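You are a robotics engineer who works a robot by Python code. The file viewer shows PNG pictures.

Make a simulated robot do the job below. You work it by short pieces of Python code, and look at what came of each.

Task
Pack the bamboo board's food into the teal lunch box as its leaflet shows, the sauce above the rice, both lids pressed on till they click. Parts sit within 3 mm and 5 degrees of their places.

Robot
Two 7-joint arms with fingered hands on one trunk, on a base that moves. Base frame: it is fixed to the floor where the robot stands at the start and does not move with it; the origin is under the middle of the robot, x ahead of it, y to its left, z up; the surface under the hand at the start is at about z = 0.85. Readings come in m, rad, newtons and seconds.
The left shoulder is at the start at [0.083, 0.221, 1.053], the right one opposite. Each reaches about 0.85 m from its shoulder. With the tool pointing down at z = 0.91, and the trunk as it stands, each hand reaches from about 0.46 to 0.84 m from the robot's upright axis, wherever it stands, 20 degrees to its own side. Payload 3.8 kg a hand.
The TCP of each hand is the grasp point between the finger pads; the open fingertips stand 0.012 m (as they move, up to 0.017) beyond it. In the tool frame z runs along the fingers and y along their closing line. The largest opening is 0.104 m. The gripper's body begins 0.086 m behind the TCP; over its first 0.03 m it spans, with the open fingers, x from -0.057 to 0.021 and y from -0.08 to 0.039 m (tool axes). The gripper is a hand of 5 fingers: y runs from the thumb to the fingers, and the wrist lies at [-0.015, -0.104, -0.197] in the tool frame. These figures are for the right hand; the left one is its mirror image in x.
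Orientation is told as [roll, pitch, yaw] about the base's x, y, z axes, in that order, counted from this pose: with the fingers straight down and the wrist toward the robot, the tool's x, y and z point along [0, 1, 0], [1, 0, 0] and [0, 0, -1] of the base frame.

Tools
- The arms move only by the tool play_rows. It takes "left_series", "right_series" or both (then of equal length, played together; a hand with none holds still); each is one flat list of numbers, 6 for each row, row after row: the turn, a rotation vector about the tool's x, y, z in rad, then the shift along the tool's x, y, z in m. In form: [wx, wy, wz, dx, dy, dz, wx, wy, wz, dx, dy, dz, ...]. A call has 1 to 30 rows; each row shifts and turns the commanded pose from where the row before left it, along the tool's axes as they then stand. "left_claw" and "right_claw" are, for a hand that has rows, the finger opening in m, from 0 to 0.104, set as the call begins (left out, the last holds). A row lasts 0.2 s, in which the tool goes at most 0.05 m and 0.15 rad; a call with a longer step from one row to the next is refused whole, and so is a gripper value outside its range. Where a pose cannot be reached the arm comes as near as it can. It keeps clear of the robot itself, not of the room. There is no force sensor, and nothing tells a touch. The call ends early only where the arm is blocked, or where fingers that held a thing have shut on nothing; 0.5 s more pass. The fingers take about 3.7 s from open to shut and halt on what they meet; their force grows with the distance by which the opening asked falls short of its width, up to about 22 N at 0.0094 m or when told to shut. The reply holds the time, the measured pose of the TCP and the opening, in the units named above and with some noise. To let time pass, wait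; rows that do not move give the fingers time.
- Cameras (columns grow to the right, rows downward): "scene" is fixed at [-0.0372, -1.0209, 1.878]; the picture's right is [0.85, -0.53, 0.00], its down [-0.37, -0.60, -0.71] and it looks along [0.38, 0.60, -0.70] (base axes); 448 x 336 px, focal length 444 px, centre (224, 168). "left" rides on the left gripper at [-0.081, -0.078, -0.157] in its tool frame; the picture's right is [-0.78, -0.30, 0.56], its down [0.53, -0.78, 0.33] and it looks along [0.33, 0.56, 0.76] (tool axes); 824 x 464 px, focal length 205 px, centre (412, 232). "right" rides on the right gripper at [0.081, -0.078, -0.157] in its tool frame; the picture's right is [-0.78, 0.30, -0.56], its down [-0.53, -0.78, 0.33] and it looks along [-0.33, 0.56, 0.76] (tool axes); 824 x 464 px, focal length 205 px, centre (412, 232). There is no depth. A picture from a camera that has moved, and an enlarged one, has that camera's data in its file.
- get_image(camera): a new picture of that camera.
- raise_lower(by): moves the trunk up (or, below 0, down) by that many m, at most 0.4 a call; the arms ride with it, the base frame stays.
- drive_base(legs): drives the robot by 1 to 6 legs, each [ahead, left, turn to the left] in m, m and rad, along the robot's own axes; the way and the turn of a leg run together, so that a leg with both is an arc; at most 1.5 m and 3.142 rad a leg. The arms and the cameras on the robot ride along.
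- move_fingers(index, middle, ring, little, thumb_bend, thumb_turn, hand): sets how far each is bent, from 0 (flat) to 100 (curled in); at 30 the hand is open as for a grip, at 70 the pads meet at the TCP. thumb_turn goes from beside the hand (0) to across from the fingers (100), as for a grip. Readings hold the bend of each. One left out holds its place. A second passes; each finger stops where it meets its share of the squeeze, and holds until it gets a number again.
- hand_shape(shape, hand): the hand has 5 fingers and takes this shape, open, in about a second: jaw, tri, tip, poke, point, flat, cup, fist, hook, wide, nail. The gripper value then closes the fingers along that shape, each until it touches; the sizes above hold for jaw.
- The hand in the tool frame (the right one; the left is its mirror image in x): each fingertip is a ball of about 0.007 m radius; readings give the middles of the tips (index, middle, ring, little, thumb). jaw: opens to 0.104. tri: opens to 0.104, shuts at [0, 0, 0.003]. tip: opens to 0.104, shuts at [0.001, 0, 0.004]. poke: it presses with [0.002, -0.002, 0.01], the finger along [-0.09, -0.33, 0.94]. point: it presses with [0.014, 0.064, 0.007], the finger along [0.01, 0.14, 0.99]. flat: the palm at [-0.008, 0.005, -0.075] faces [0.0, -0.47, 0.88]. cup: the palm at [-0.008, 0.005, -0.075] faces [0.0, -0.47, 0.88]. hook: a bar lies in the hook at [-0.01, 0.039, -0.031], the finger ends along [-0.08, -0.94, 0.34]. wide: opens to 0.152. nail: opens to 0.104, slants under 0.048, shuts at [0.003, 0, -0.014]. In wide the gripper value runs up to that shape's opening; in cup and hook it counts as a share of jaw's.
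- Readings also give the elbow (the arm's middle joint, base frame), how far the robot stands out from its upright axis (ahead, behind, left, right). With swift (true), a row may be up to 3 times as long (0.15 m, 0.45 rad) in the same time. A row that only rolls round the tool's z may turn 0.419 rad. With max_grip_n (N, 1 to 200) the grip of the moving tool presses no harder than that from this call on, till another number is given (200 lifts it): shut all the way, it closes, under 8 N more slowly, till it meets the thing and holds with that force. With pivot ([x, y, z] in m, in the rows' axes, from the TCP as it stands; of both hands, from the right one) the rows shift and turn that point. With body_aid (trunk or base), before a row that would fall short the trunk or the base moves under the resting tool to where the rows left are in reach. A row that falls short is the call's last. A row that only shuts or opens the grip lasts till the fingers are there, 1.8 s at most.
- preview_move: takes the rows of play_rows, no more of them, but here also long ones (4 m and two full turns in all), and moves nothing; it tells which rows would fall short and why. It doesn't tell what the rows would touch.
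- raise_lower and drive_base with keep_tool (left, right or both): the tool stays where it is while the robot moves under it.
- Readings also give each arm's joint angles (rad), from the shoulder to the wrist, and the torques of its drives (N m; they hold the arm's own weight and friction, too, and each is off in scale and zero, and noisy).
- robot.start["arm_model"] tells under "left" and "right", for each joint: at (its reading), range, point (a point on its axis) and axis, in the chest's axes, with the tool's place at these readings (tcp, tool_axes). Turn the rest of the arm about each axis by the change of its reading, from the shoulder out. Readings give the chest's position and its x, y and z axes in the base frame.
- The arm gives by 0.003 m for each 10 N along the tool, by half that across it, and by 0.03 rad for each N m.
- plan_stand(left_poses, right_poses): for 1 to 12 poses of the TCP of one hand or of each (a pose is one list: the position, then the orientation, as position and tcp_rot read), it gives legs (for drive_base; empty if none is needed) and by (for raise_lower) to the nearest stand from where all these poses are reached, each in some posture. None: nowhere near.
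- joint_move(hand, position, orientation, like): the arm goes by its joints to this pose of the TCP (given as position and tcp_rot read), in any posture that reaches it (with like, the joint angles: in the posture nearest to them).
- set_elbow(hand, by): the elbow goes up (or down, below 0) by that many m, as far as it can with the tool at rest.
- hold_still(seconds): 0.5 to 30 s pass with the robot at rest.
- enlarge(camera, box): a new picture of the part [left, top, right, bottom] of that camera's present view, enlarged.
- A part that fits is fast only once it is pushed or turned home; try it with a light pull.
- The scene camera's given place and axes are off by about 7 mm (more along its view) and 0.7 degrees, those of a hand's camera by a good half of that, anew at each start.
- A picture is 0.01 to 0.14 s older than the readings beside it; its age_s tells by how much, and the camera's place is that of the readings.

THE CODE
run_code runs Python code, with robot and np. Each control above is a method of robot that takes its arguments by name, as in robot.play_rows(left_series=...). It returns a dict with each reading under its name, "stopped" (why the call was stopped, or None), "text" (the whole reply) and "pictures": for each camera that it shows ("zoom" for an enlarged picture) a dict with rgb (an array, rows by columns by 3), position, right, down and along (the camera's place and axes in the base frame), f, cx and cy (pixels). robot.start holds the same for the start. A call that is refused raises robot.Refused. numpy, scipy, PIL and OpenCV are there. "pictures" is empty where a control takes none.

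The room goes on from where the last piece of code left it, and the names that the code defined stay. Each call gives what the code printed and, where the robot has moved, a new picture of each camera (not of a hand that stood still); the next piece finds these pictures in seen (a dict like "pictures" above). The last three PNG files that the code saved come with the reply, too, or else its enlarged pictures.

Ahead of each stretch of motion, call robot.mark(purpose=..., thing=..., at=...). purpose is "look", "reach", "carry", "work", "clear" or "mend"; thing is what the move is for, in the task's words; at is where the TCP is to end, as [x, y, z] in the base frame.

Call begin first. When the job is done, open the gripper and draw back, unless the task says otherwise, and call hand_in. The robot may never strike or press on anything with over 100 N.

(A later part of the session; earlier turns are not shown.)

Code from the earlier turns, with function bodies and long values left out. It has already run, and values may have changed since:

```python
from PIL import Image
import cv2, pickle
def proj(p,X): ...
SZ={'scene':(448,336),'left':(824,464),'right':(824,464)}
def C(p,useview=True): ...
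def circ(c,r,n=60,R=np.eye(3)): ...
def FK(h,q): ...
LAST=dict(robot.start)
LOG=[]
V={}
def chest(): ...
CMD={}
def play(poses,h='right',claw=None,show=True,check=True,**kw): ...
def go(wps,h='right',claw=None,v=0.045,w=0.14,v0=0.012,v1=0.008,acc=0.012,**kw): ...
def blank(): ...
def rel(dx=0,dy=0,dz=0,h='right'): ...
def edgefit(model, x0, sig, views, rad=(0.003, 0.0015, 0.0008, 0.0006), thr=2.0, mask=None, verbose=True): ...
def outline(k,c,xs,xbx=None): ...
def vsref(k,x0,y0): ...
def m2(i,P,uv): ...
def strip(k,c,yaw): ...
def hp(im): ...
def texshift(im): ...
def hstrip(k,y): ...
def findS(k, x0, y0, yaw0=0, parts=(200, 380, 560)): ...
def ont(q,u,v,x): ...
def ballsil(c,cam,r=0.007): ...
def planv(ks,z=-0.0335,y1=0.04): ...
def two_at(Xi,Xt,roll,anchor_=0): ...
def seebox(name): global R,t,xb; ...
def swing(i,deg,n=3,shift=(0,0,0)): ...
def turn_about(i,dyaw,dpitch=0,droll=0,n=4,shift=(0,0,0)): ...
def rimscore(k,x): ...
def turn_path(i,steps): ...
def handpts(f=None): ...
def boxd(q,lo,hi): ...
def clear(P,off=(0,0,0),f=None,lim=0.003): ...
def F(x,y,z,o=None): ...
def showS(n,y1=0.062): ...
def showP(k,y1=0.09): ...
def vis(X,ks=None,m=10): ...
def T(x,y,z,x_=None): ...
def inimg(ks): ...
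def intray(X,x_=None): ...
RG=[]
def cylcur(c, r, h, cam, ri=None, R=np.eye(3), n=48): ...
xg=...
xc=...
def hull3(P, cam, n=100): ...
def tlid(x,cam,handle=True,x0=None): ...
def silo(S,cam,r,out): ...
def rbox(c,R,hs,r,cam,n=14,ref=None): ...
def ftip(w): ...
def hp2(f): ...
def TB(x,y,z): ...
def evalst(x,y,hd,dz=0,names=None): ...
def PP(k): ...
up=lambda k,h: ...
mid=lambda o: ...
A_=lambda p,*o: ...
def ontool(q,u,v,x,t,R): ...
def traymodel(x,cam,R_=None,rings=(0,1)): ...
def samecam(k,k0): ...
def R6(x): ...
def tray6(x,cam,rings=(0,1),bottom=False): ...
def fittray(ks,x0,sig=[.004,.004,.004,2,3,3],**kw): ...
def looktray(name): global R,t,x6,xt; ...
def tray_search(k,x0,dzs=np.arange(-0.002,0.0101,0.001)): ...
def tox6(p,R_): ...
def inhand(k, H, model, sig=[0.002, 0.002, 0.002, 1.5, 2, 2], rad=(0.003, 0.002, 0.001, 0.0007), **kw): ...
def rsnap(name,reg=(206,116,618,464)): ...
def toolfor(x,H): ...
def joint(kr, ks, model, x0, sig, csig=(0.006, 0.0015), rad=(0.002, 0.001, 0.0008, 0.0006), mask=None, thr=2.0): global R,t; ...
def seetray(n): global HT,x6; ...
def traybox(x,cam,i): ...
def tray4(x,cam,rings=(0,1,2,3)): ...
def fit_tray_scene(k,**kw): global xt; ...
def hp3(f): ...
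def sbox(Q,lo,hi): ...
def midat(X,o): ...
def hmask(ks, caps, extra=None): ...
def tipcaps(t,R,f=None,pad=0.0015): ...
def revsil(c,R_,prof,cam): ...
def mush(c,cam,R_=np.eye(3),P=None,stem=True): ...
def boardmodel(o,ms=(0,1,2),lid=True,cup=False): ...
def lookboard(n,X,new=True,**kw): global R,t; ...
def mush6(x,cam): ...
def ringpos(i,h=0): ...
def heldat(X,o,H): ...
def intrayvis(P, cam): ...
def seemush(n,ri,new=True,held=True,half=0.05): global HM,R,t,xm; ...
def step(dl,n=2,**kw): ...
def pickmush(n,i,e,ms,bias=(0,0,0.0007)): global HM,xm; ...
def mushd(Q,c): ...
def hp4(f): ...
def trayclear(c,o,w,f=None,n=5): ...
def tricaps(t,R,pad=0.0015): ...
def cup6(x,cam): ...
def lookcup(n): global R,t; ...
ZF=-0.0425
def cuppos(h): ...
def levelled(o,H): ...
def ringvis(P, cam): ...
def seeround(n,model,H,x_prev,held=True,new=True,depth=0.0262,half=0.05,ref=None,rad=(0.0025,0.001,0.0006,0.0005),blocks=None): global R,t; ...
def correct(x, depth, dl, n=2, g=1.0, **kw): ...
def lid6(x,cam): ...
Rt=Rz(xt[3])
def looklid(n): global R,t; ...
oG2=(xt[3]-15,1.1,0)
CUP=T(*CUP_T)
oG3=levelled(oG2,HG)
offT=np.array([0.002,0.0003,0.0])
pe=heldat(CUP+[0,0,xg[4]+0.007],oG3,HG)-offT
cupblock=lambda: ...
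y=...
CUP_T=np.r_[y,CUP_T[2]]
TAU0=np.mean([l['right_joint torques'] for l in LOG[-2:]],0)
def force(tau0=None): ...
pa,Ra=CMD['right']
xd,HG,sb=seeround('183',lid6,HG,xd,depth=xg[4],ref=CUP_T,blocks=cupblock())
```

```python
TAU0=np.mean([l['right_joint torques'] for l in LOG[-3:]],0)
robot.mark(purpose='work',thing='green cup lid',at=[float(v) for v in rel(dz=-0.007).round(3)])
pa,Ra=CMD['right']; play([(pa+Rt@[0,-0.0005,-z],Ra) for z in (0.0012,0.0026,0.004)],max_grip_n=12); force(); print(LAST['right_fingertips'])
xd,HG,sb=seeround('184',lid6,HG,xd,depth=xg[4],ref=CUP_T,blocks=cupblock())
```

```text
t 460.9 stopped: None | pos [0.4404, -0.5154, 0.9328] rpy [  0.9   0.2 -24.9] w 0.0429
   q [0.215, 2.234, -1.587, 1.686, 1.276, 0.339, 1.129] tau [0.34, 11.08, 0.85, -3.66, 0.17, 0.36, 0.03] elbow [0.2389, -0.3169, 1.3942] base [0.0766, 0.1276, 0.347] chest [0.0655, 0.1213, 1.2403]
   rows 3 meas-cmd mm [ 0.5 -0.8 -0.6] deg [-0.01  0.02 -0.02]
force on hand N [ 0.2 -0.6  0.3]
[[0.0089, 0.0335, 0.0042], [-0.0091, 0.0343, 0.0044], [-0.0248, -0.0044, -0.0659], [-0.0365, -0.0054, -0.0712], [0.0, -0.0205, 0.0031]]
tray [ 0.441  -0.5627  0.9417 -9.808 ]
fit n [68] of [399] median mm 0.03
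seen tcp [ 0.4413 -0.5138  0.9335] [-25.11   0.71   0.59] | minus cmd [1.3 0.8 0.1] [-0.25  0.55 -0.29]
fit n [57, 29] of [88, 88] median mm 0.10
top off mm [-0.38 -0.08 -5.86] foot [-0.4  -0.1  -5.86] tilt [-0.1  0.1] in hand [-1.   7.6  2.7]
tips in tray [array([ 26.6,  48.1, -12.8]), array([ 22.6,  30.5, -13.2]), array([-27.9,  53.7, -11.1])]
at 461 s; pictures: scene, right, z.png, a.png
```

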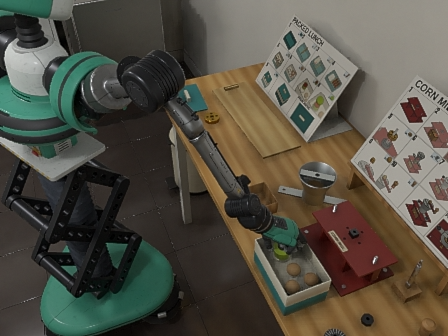

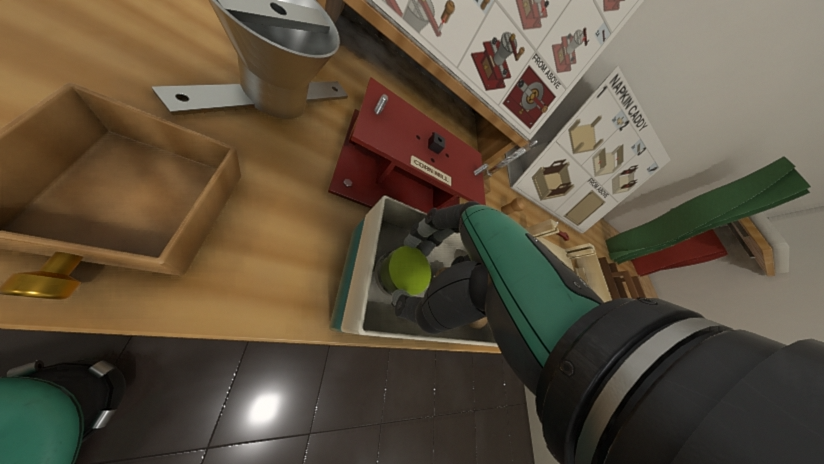

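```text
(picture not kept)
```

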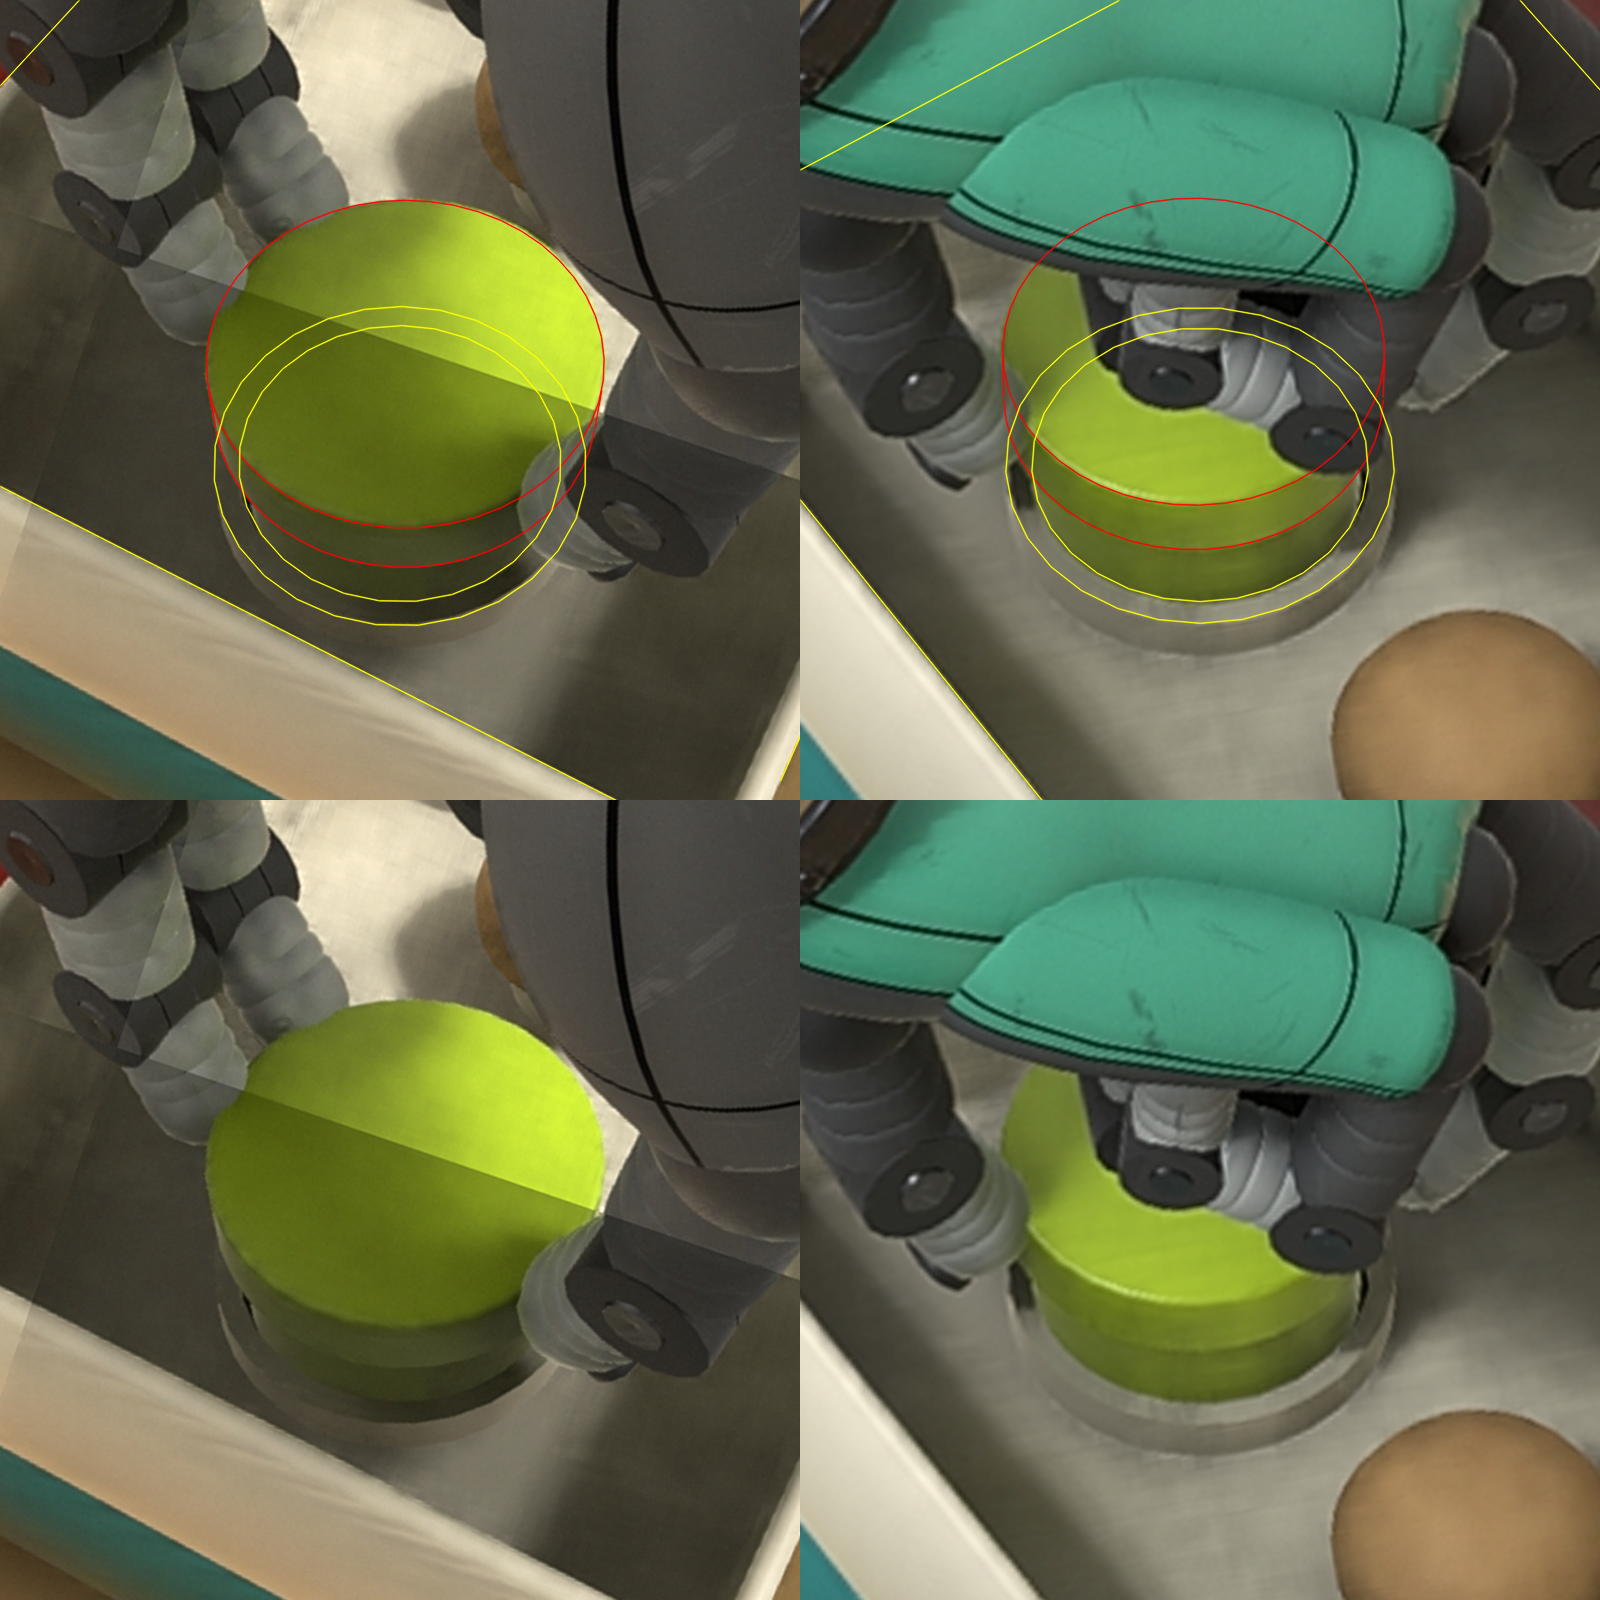

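```python
import inspect
robot.mark(purpose="work",thing="green cup lid",at=[0.4399,-0.5146,0.927])
force()
step([0,0,-0.003],3,claw=0.0,max_grip_n=18); force()
print(LAST['right_bend'],LAST['right_fingertips'])
print(LAST['text'])
xd,HG,sb=seeround('185',lid6,HG,xd,depth=xg[4],ref=CUP_T,blocks=cupblock())
```

```text
force on hand N [ 0.2 -0.6  0.3]
t 461.7 stopped: None | pos [0.4399, -0.5149, 0.9317] rpy [  0.8   0.2 -24.9] w 0.0421
   q [0.218, 2.229, -1.588, 1.681, 1.279, 0.337, 1.124] tau [0.83, 10.45, 0.54, -3.46, 0.2, 0.16, -0.06] elbow [0.2357, -0.319, 1.3881] base [0.0766, 0.1276, 0.347] chest [0.0654, 0.1222, 1.2402]
   rows 3 meas-cmd mm [-0.  -0.3  1.3] deg [-0.01  0.02 -0.08]
force on hand N [-0.3  0.4  2.5]
[49.0, 49.0, 100.0, 100.0, 60.0, 100.0] [[0.0089, 0.0335, 0.0042], [-0.0087, 0.0348, 0.0036], [-0.0248, -0.0044, -0.0659], [-0.0365, -0.0054, -0.0712], [0.0, -0.0205, 0.0031]]
clock: 461.7
left_position: [0.484, 0.3974, 1.2958]
left_tcp_rot: [0.0, 0.002, 0.346]
left_gripper_width: 0.1039
left_shape: jaw
left_bend: [30.0, 30.0, 30.0, 30.0, 30.0, 97.0]
left_fingertips: [[-0.0061, 0.0578, 0.0028], [0.0112, 0.0586, 0.0042], [0.0281, 0.0597, 0.0004], [0.0426, 0.0572, -0.0186], [0.0, -0.0593, 0.0021]]
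left_joint angles: [1.667, 0.552, -0.827, 1.777, 1.107, -2.014, 0.923]
left_joint torques: [16.0, -0.49, 6.77, 0.33, -0.9, 0.38, 0.13]
left_elbow: [0.2249, 0.5574, 1.2688]
right_position: [0.4399, -0.5149, 0.9317]
right_tcp_rot: [0.014, 0.003, -0.434]
right_gripper_width: 0.0421
right_shape: tri
right_bend: [49.0, 49.0, 100.0, 100.0, 60.0, 100.0]
right_fingertips: [[0.0089, 0.0335, 0.0042], [-0.0087, 0.0348, 0.0036], [-0.0248, -0.0044, -0.0659], [-0.0365, -0.0054, -0.0712], [0.0, -0.0205, 0.0031]]
right_joint angles: [0.218, 2.229, -1.588, 1.681, 1.279, 0.337, 1.124]
right_joint torques: [0.83, 10.45, 0.54, -3.46, 0.2, 0.16, -0.06]
right_elbow: [0.2357, -0.319, 1.3881]
right joints allow a turn about the tool's z of: [0.175, -1.745]
trunk travel left (down, up): [-0.312, 0.144]
robot x, y, heading: [0.0766, 0.1276, 0.347]
stands out: [0.551, 0.36, 0.434, 0.788]
chest position: [0.0654, 0.1222, 1.2402]
chest axes: [[0.9391, 0.3388, -0.0567], [-0.3394, 0.9406, -0.0004], [0.0532, 0.0196, 0.9984]]
tray [ 0.441  -0.5627  0.9417 -9.8082]
fit n [66] of [399] median mm 0.04
seen tcp [ 0.4415 -0.5139  0.9319] [-25.06   0.58   0.64] | minus cmd [1.5 0.8 1.5] [-0.2   0.43 -0.24]
fit n [57, 27] of [88, 88] median mm 0.09
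top off mm [-0.31 -0.17 -6.09] foot [-0.22 -0.13 -6.09] tilt [ 0.2 -0.6] in hand [-1.1  7.5  1.3]
tips in tray [array([ 26.8,  48.1, -14.3]), array([ 23.4,  30.8, -13.9]), array([-27.7,  53.7, -12.7])]
at 462 s; pictures: scene, z.png, a.png
```

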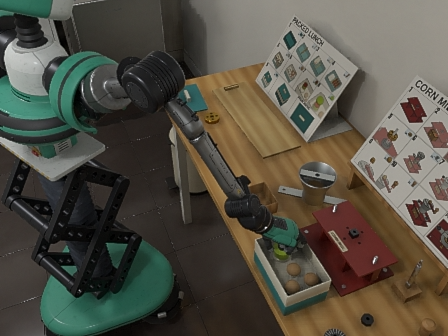

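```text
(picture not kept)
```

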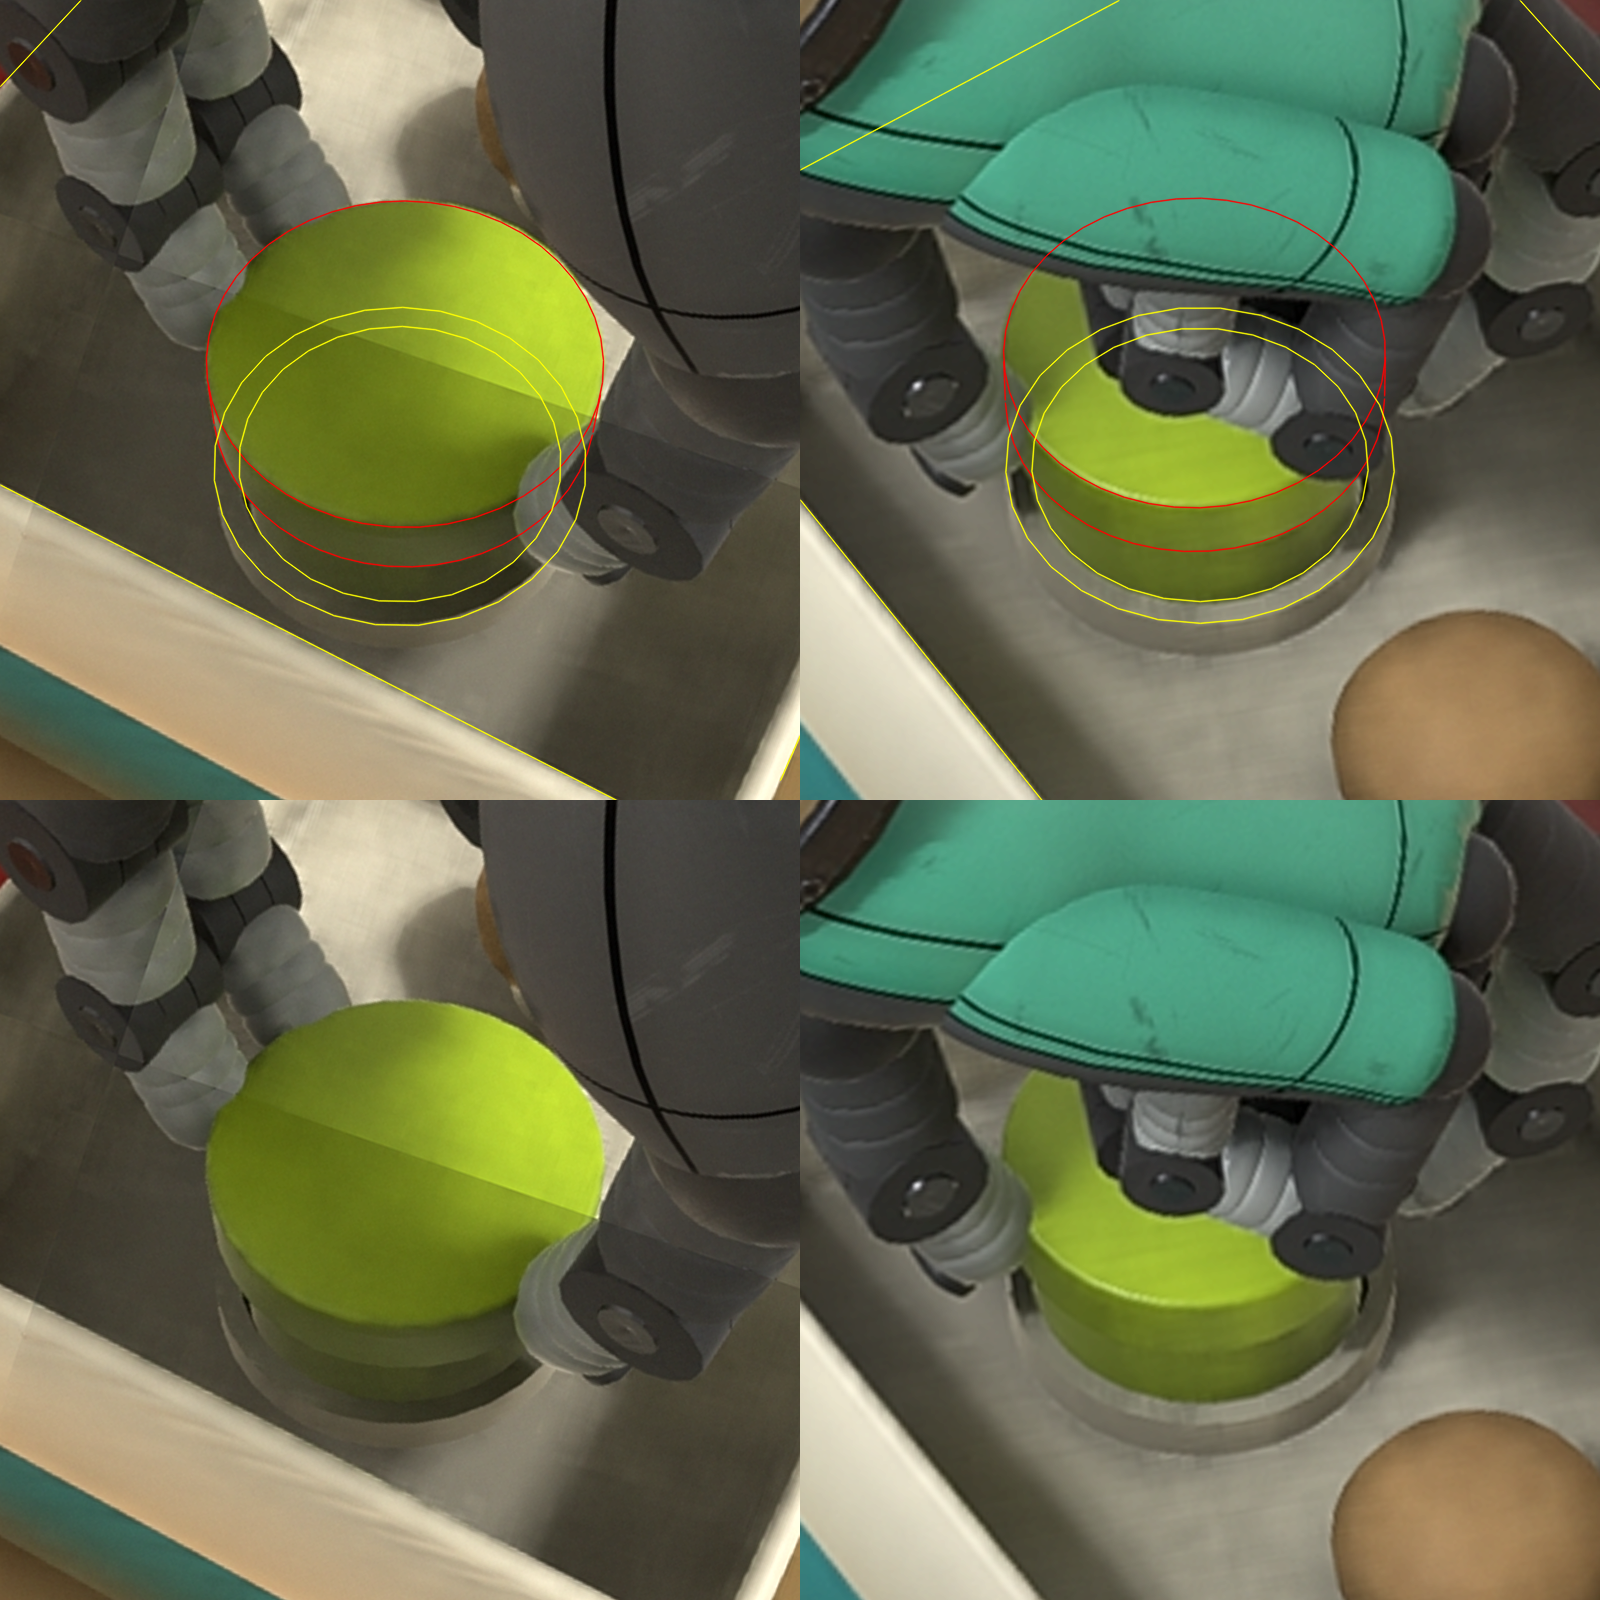

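```python
print(RG, ZF)
step([0,0,-0.004],3); force()
print(LAST['right_bend'],LAST['right_fingertips'])
xd,HG,sb=seeround('186',lid6,HG,xd,depth=xg[4],ref=CUP_T,blocks=cupblock())
```

```text
[array([-0.0002,  0.0451, -0.0356,  0.0245,  0.0212]), array([-0.0001, -0.0158, -0.0357,  0.0125,  0.0092]), array([ 0.0259, -0.0558, -0.0357,  0.0125,  0.0092]), array([-0.0261, -0.0558, -0.0357,  0.0125,  0.0093])] -0.0425
t 462.5 stopped: None | pos [0.4408, -0.5148, 0.9294] rpy [  0.7   0.1 -25. ] w 0.0417
   q [0.229, 2.22, -1.593, 1.676, 1.286, 0.332, 1.11] tau [0.52, 8.7, 0.01, -2.46, 0.09, -0.08, -0.12] elbow [0.2361, -0.3156, 1.387] base [0.0766, 0.1276, 0.347] chest [0.0642, 0.1222, 1.2405]
   rows 3 meas-cmd mm [ 0.9 -0.2  3. ] deg [-0.12 -0.09 -0.14]
force on hand N [-0.2  0.4  6.2]
[50.0, 49.0, 100.0, 100.0, 60.0, 100.0] [[0.0096, 0.0332, 0.0031], [-0.0087, 0.0345, 0.0026], [-0.0248, -0.0044, -0.0659], [-0.0365, -0.0054, -0.0712], [0.0, -0.0205, 0.0031]]
tray [ 0.441  -0.5628  0.9417 -9.7957]
fit n [69] of [399] median mm 0.03
seen tcp [ 0.4416 -0.5141  0.9301] [-25.08   0.45   0.56] | minus cmd [1.7 0.5 3.7] [-0.22  0.3  -0.32]
fit n [58, 27] of [88, 88] median mm 0.07
top off mm [-0.06 -0.53 -6.29] foot [-0.04 -0.49 -6.29] tilt [ 0.2 -0.2] in hand [-1.2  7.6 -0.3]
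tips in tray [array([ 26.9,  48.6, -14.9]), array([ 23.3,  30.6, -14.6]), array([-27.4,  53.5, -14.6])]
at 462 s; pictures: scene, z.png, a.png
```

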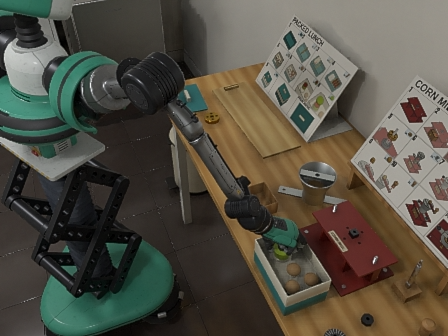

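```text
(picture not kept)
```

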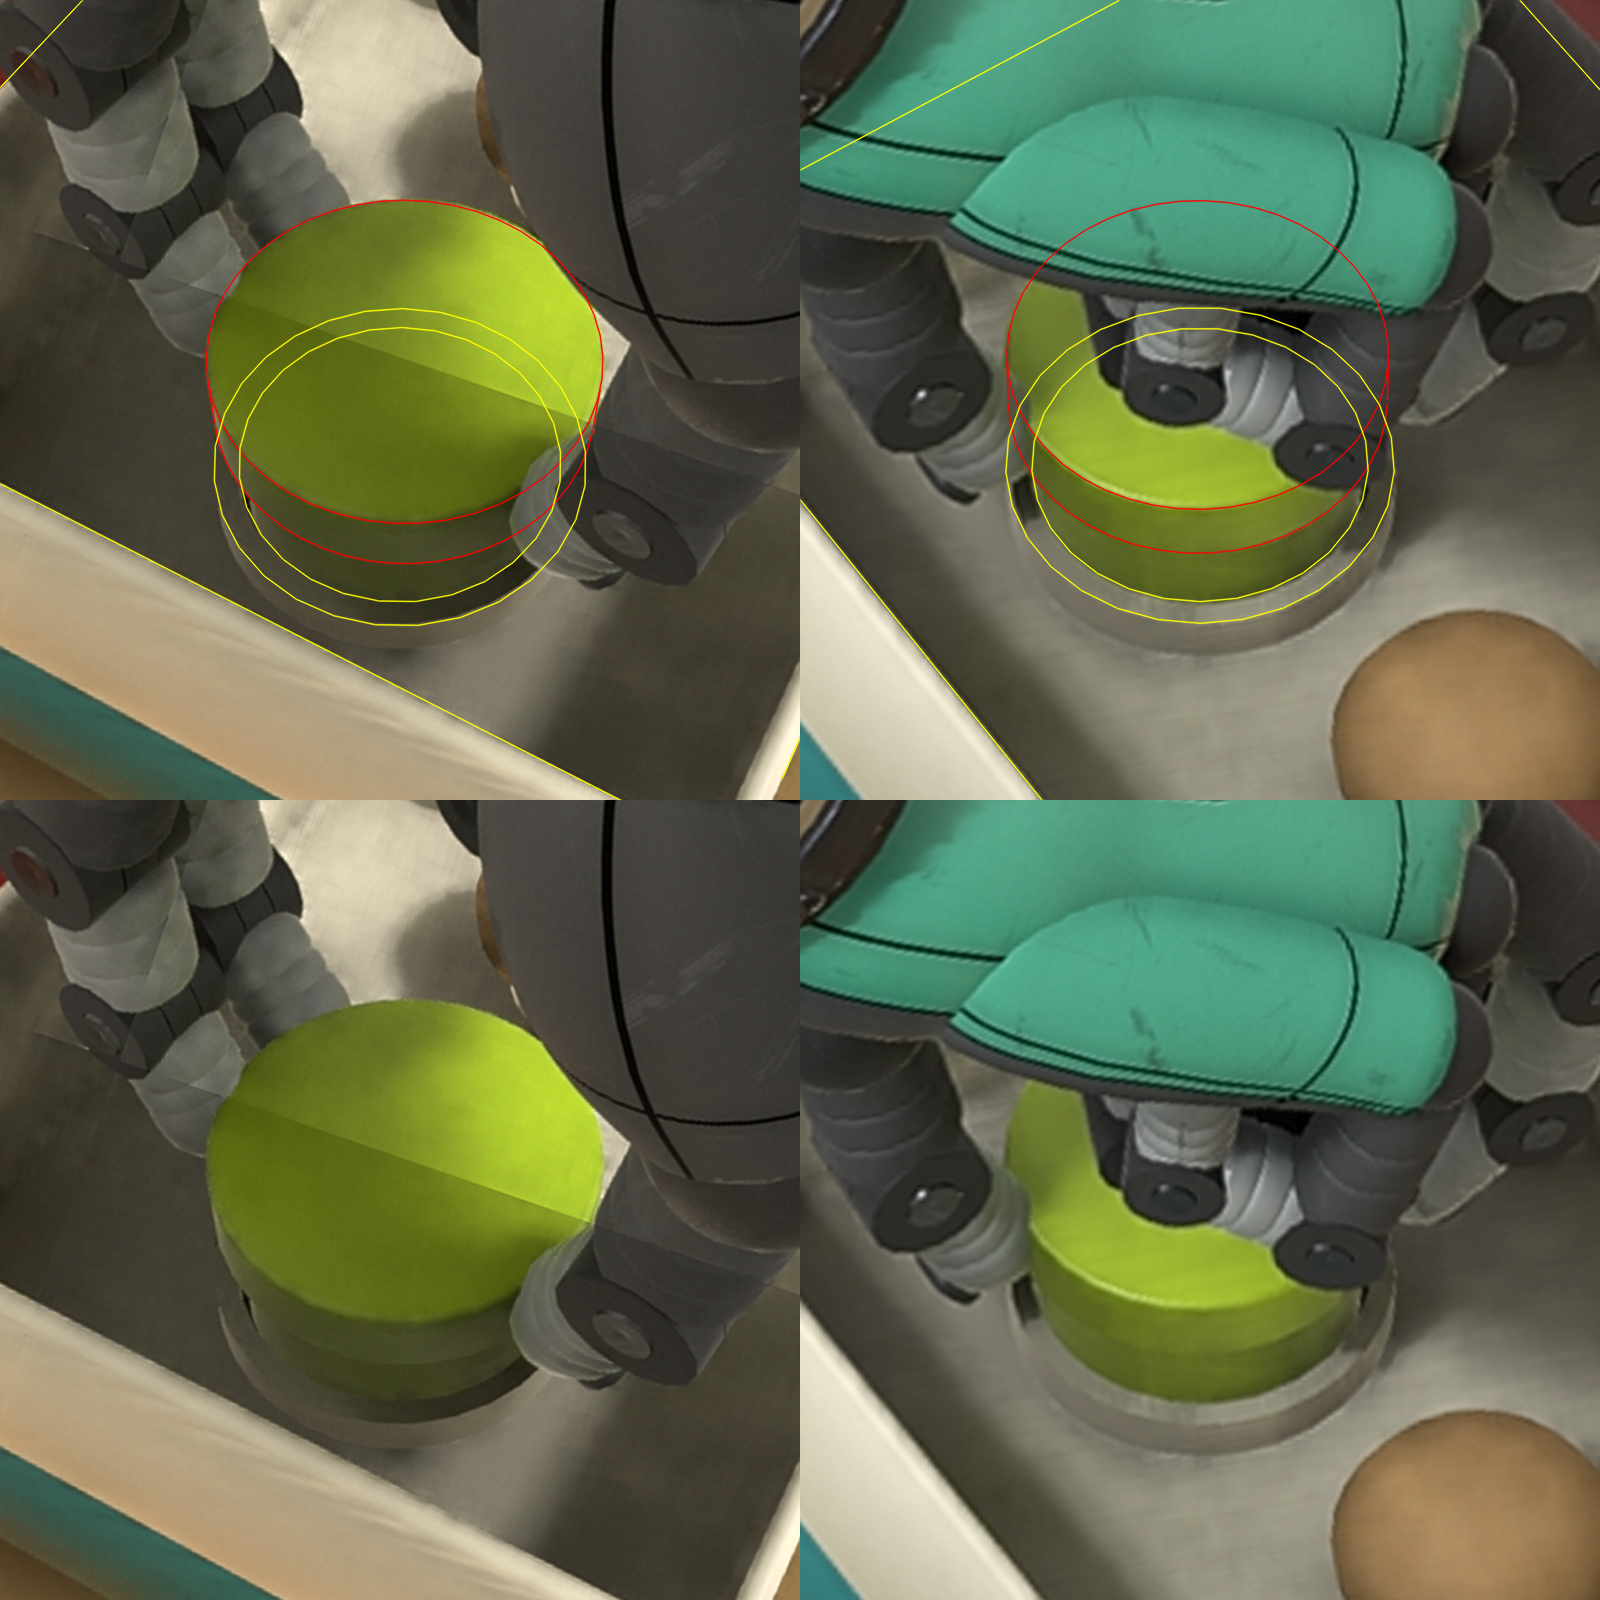

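```python
step([0,0,-0.005],3); force()
print(LAST['right_bend'],LAST['right_fingertips'])
xd,HG,sb=seeround('187',lid6,HG,xd,depth=xg[4],ref=CUP_T,blocks=cupblock(),held=False)
```

```text
t 463.2 stopped: None | pos [0.4415, -0.5158, 0.9281] rpy [  0.7  -0.2 -24.8] w 0.0417
   q [0.239, 2.213, -1.597, 1.672, 1.295, 0.328, 1.096] tau [-0.06, 6.4, -0.47, -1.88, -0.04, -0.39, -0.18] elbow [0.2363, -0.3212, 1.3887] base [0.0766, 0.1276, 0.347] chest [0.064, 0.1235, 1.2417]
   rows 3 meas-cmd mm [ 1.6 -1.2  6.7] deg [ 0.05 -0.32 -0.14]
force on hand N [-1.1  1.5 11.3]
[50.0, 50.0, 100.0, 100.0, 60.0, 100.0] [[0.0096, 0.0332, 0.0031], [-0.0087, 0.0345, 0.0026], [-0.0248, -0.0044, -0.0659], [-0.0365, -0.0054, -0.0712], [0.0, -0.0205, 0.0031]]
tray [ 0.4411 -0.5628  0.9417 -9.8198]
fit n [62] of [399] median mm 0.04
seen tcp [ 0.4422 -0.5141  0.9284] [-25.14   0.37   0.54] | minus cmd [2.3 0.5 7. ] [-0.28  0.21 -0.35]
fit n [59, 27] of [88, 88] median mm 0.09
top off mm [ 0.21 -0.37 -7.26] foot [ 0.25 -0.28 -7.25] tilt [ 0.5 -0.3] in hand [-1.3  7.4 -1. ]
tips in tray [array([ 27.4,  48.7, -16.5]), array([ 23.8,  30.7, -16.2]), array([-27. ,  53.7, -16.3])]
at 463 s; pictures: scene, z.png, a.png
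```

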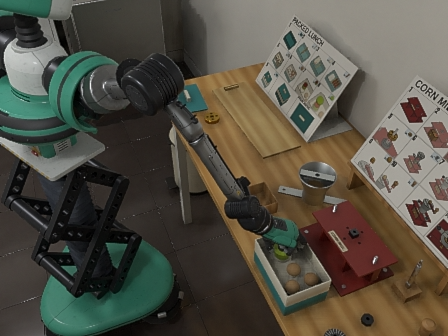

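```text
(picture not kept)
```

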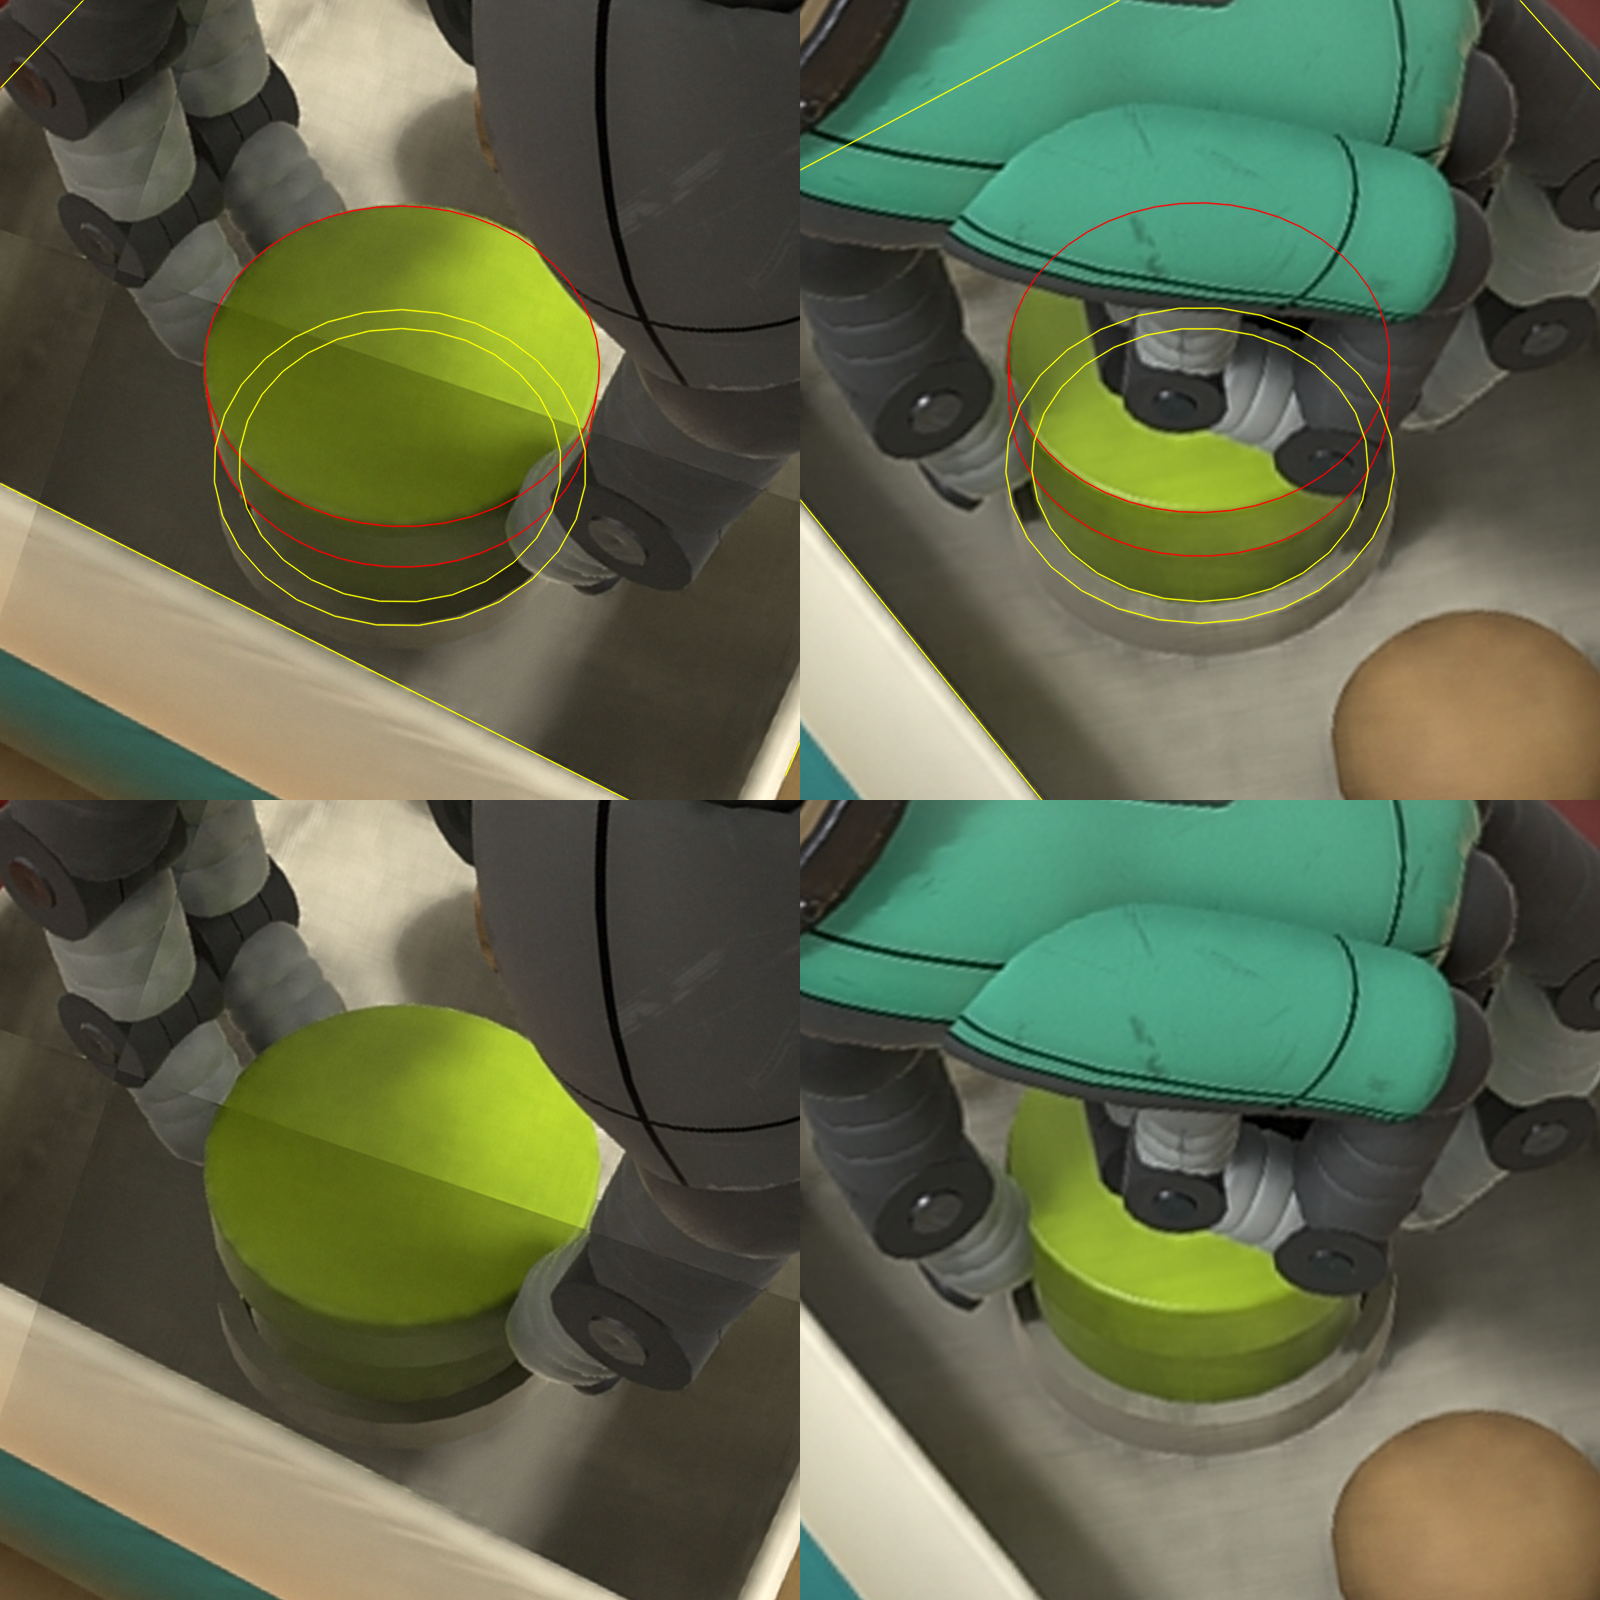

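```python
step([-0.0003,0,-0.005],3); force()
print(LAST['right_bend'],LAST['right_fingertips'])
xd,HG,sb=seeround('188',lid6,HG,xd,depth=xg[4],ref=CUP_T,blocks=cupblock(),held=False)
```

```text
t 464.0 stopped: None | pos [0.4411, -0.5147, 0.9261] rpy [  0.9  -0.7 -24.9] w 0.0417
   q [0.253, 2.204, -1.602, 1.667, 1.304, 0.325, 1.08] tau [-0.71, 5.38, -1.0, -1.56, -0.17, -0.59, -0.24] elbow [0.2349, -0.3197, 1.3851] base [0.0766, 0.1276, 0.347] chest [0.0629, 0.1244, 1.2403]
   rows 3 meas-cmd mm [ 1.5 -0.1  9.7] deg [-0.01 -0.84 -0.02]
force on hand N [-0.8  1.7 13.3]
[51.0, 50.0, 100.0, 100.0, 60.0, 100.0] [[0.0096, 0.0332, 0.0031], [-0.0087, 0.0345, 0.0026], [-0.0248, -0.0044, -0.0659], [-0.0365, -0.0054, -0.0712], [0.0, -0.0205, 0.0031]]
tray [ 0.4411 -0.5629  0.9417 -9.8168]
fit n [58] of [399] median mm 0.03
seen tcp [ 0.4423 -0.5141  0.9268] [-24.81  -0.64   1.06] | minus cmd [ 2.7  0.5 10.5] [ 0.05 -0.79  0.18]
fit n [55, 26] of [88, 88] median mm 0.07
top off mm [ 0.15 -0.34 -7.4 ] foot [ 0.08 -0.31 -7.4 ] tilt [0.2 0.4] in hand [-1.3  7.3 -2.3]
tips in tray [array([ 27.5,  49. , -17.4]), array([ 24. ,  31. , -17.2]), array([-26.9,  53.6, -18.2])]
at 464 s; pictures: scene, z.png, a.png
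```

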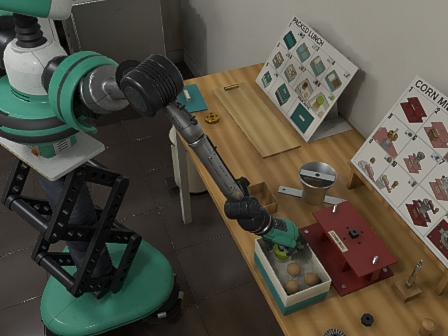

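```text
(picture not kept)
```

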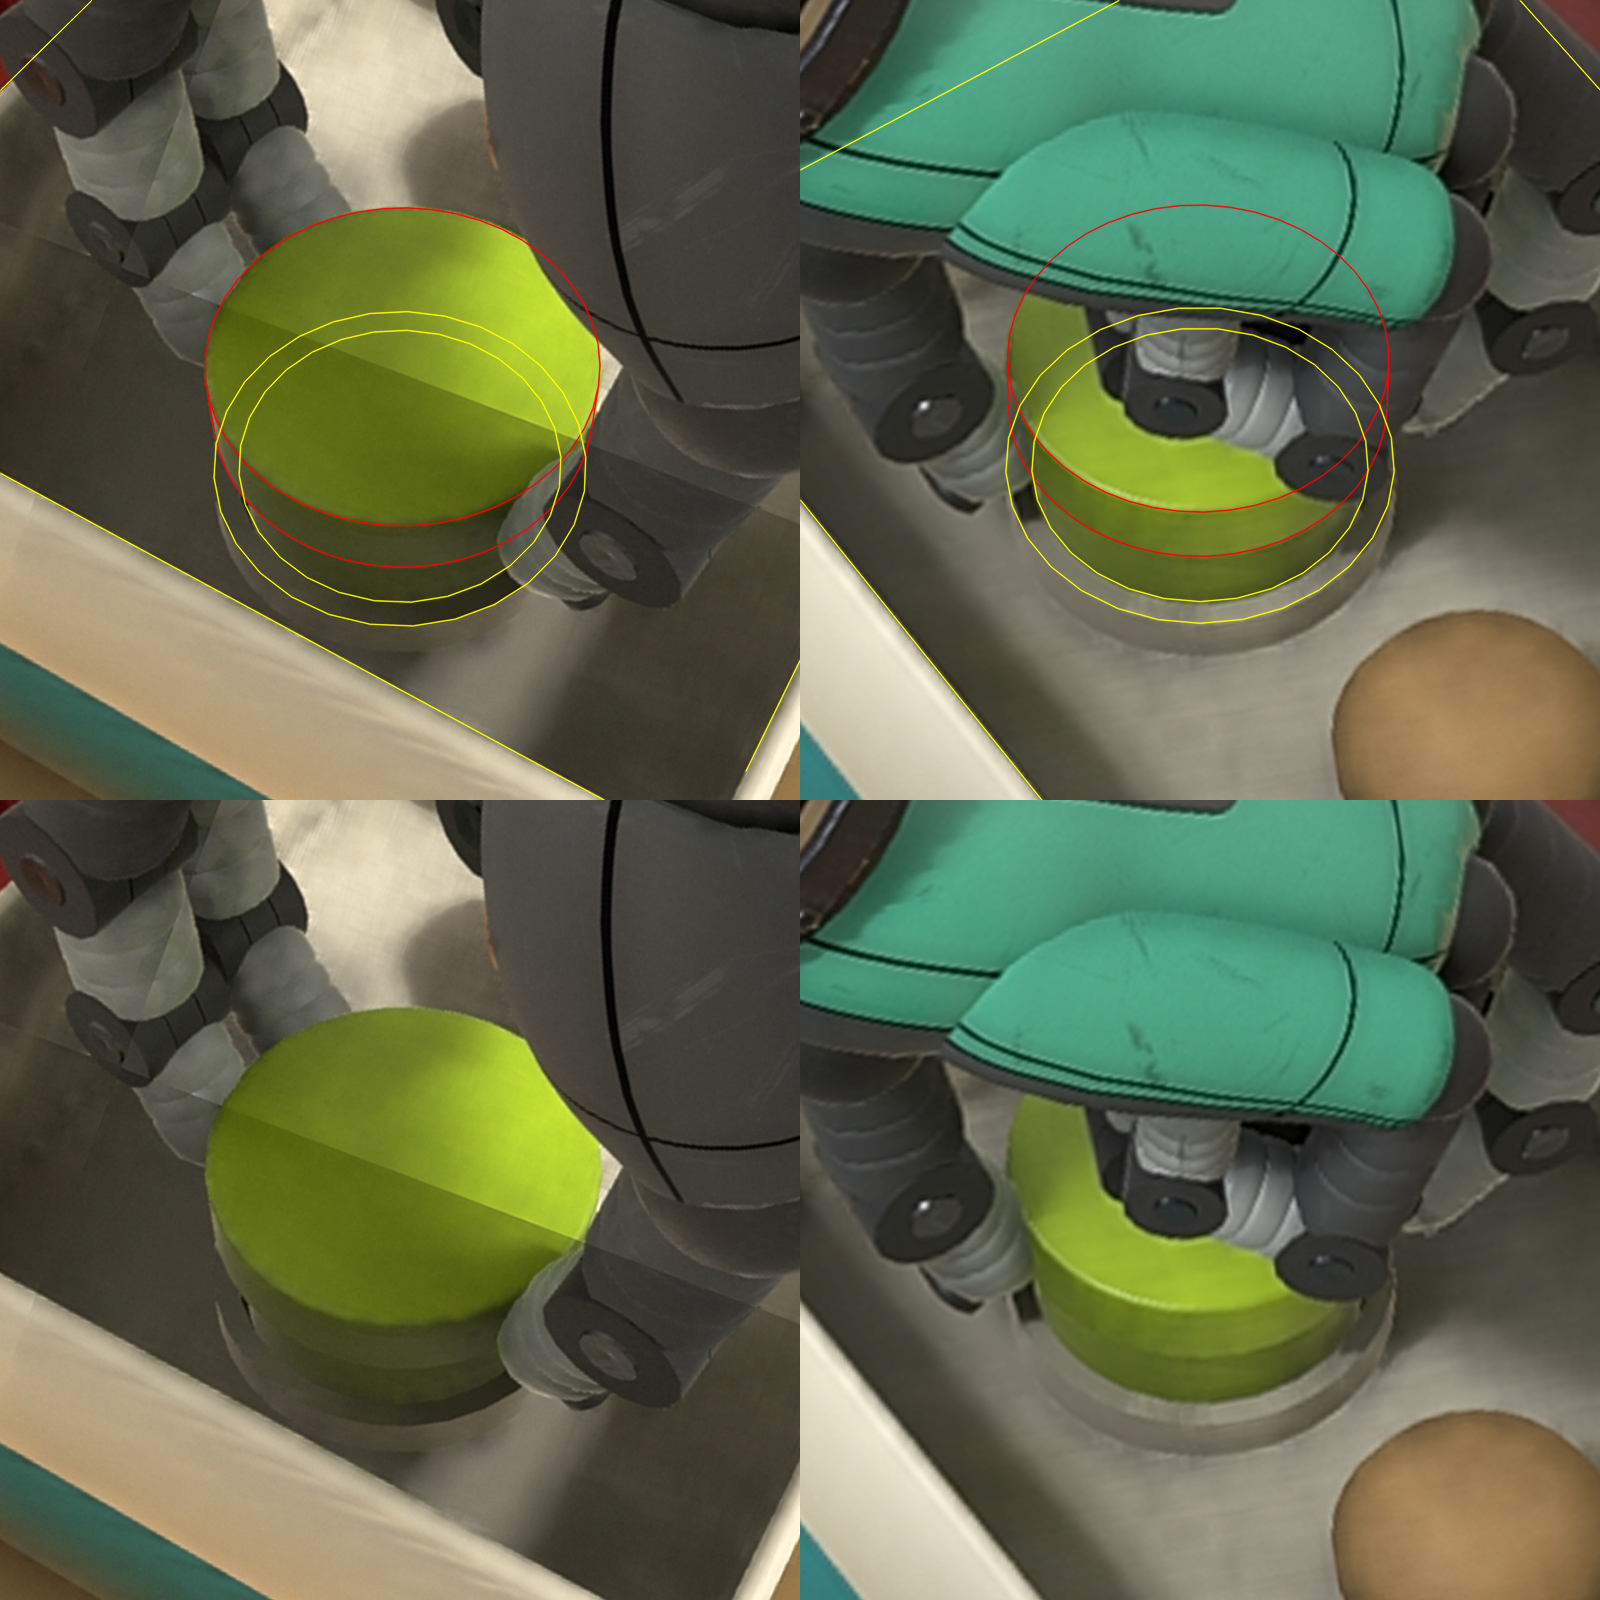

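```python
def avgzoom(cam,X,n=16,k=6,ref=None):
    W,H=SZ[cam]; p=robot.get_image(camera=cam)['pictures'][cam]; p=dict(p); p['cam']=cam
    uv=proj(C(p,False),np.array([X]))[0]; w,h=W/k,H/k
    l=int(np.clip(uv[0]-w/2,0,W-w)); tp=int(np.clip(uv[1]-h/2,0,H-h)); box=[l,tp,int(l+np.ceil(w)),int(tp+np.ceil(h))]
    acc=0
    for i in range(n):
        q=robot.enlarge(camera=cam,box=box)['pictures']['zoom']; acc=acc+q['rgb'].astype(np.float32)
    q=dict(q); q['cam']=cam; q['avg']=acc/n; q['rgb']=np.clip(acc/n,0,255).astype(np.uint8); q['read']=dict(LAST); q['box']=box
    return q
Xc=T(0,0.045,-0.025)
A0s=avgzoom('scene',Xc,16); A0r=avgzoom('right',Xc,16); blank()
def enh(q,g=2.5,s=1):
    a=np.clip(q['avg']*g,0,255).astype(np.uint8); return cv2.resize(a,None,fx=s,fy=s,interpolation=cv2.INTER_CUBIC)
Image.fromarray(enh(A0r,3,2)).save('a.png'); Image.fromarray(enh(A0s,2,6)[600:1500,800:1900]).save('b.png')
```

```text
at 464 s; pictures: z.png, a.png, b.png
```

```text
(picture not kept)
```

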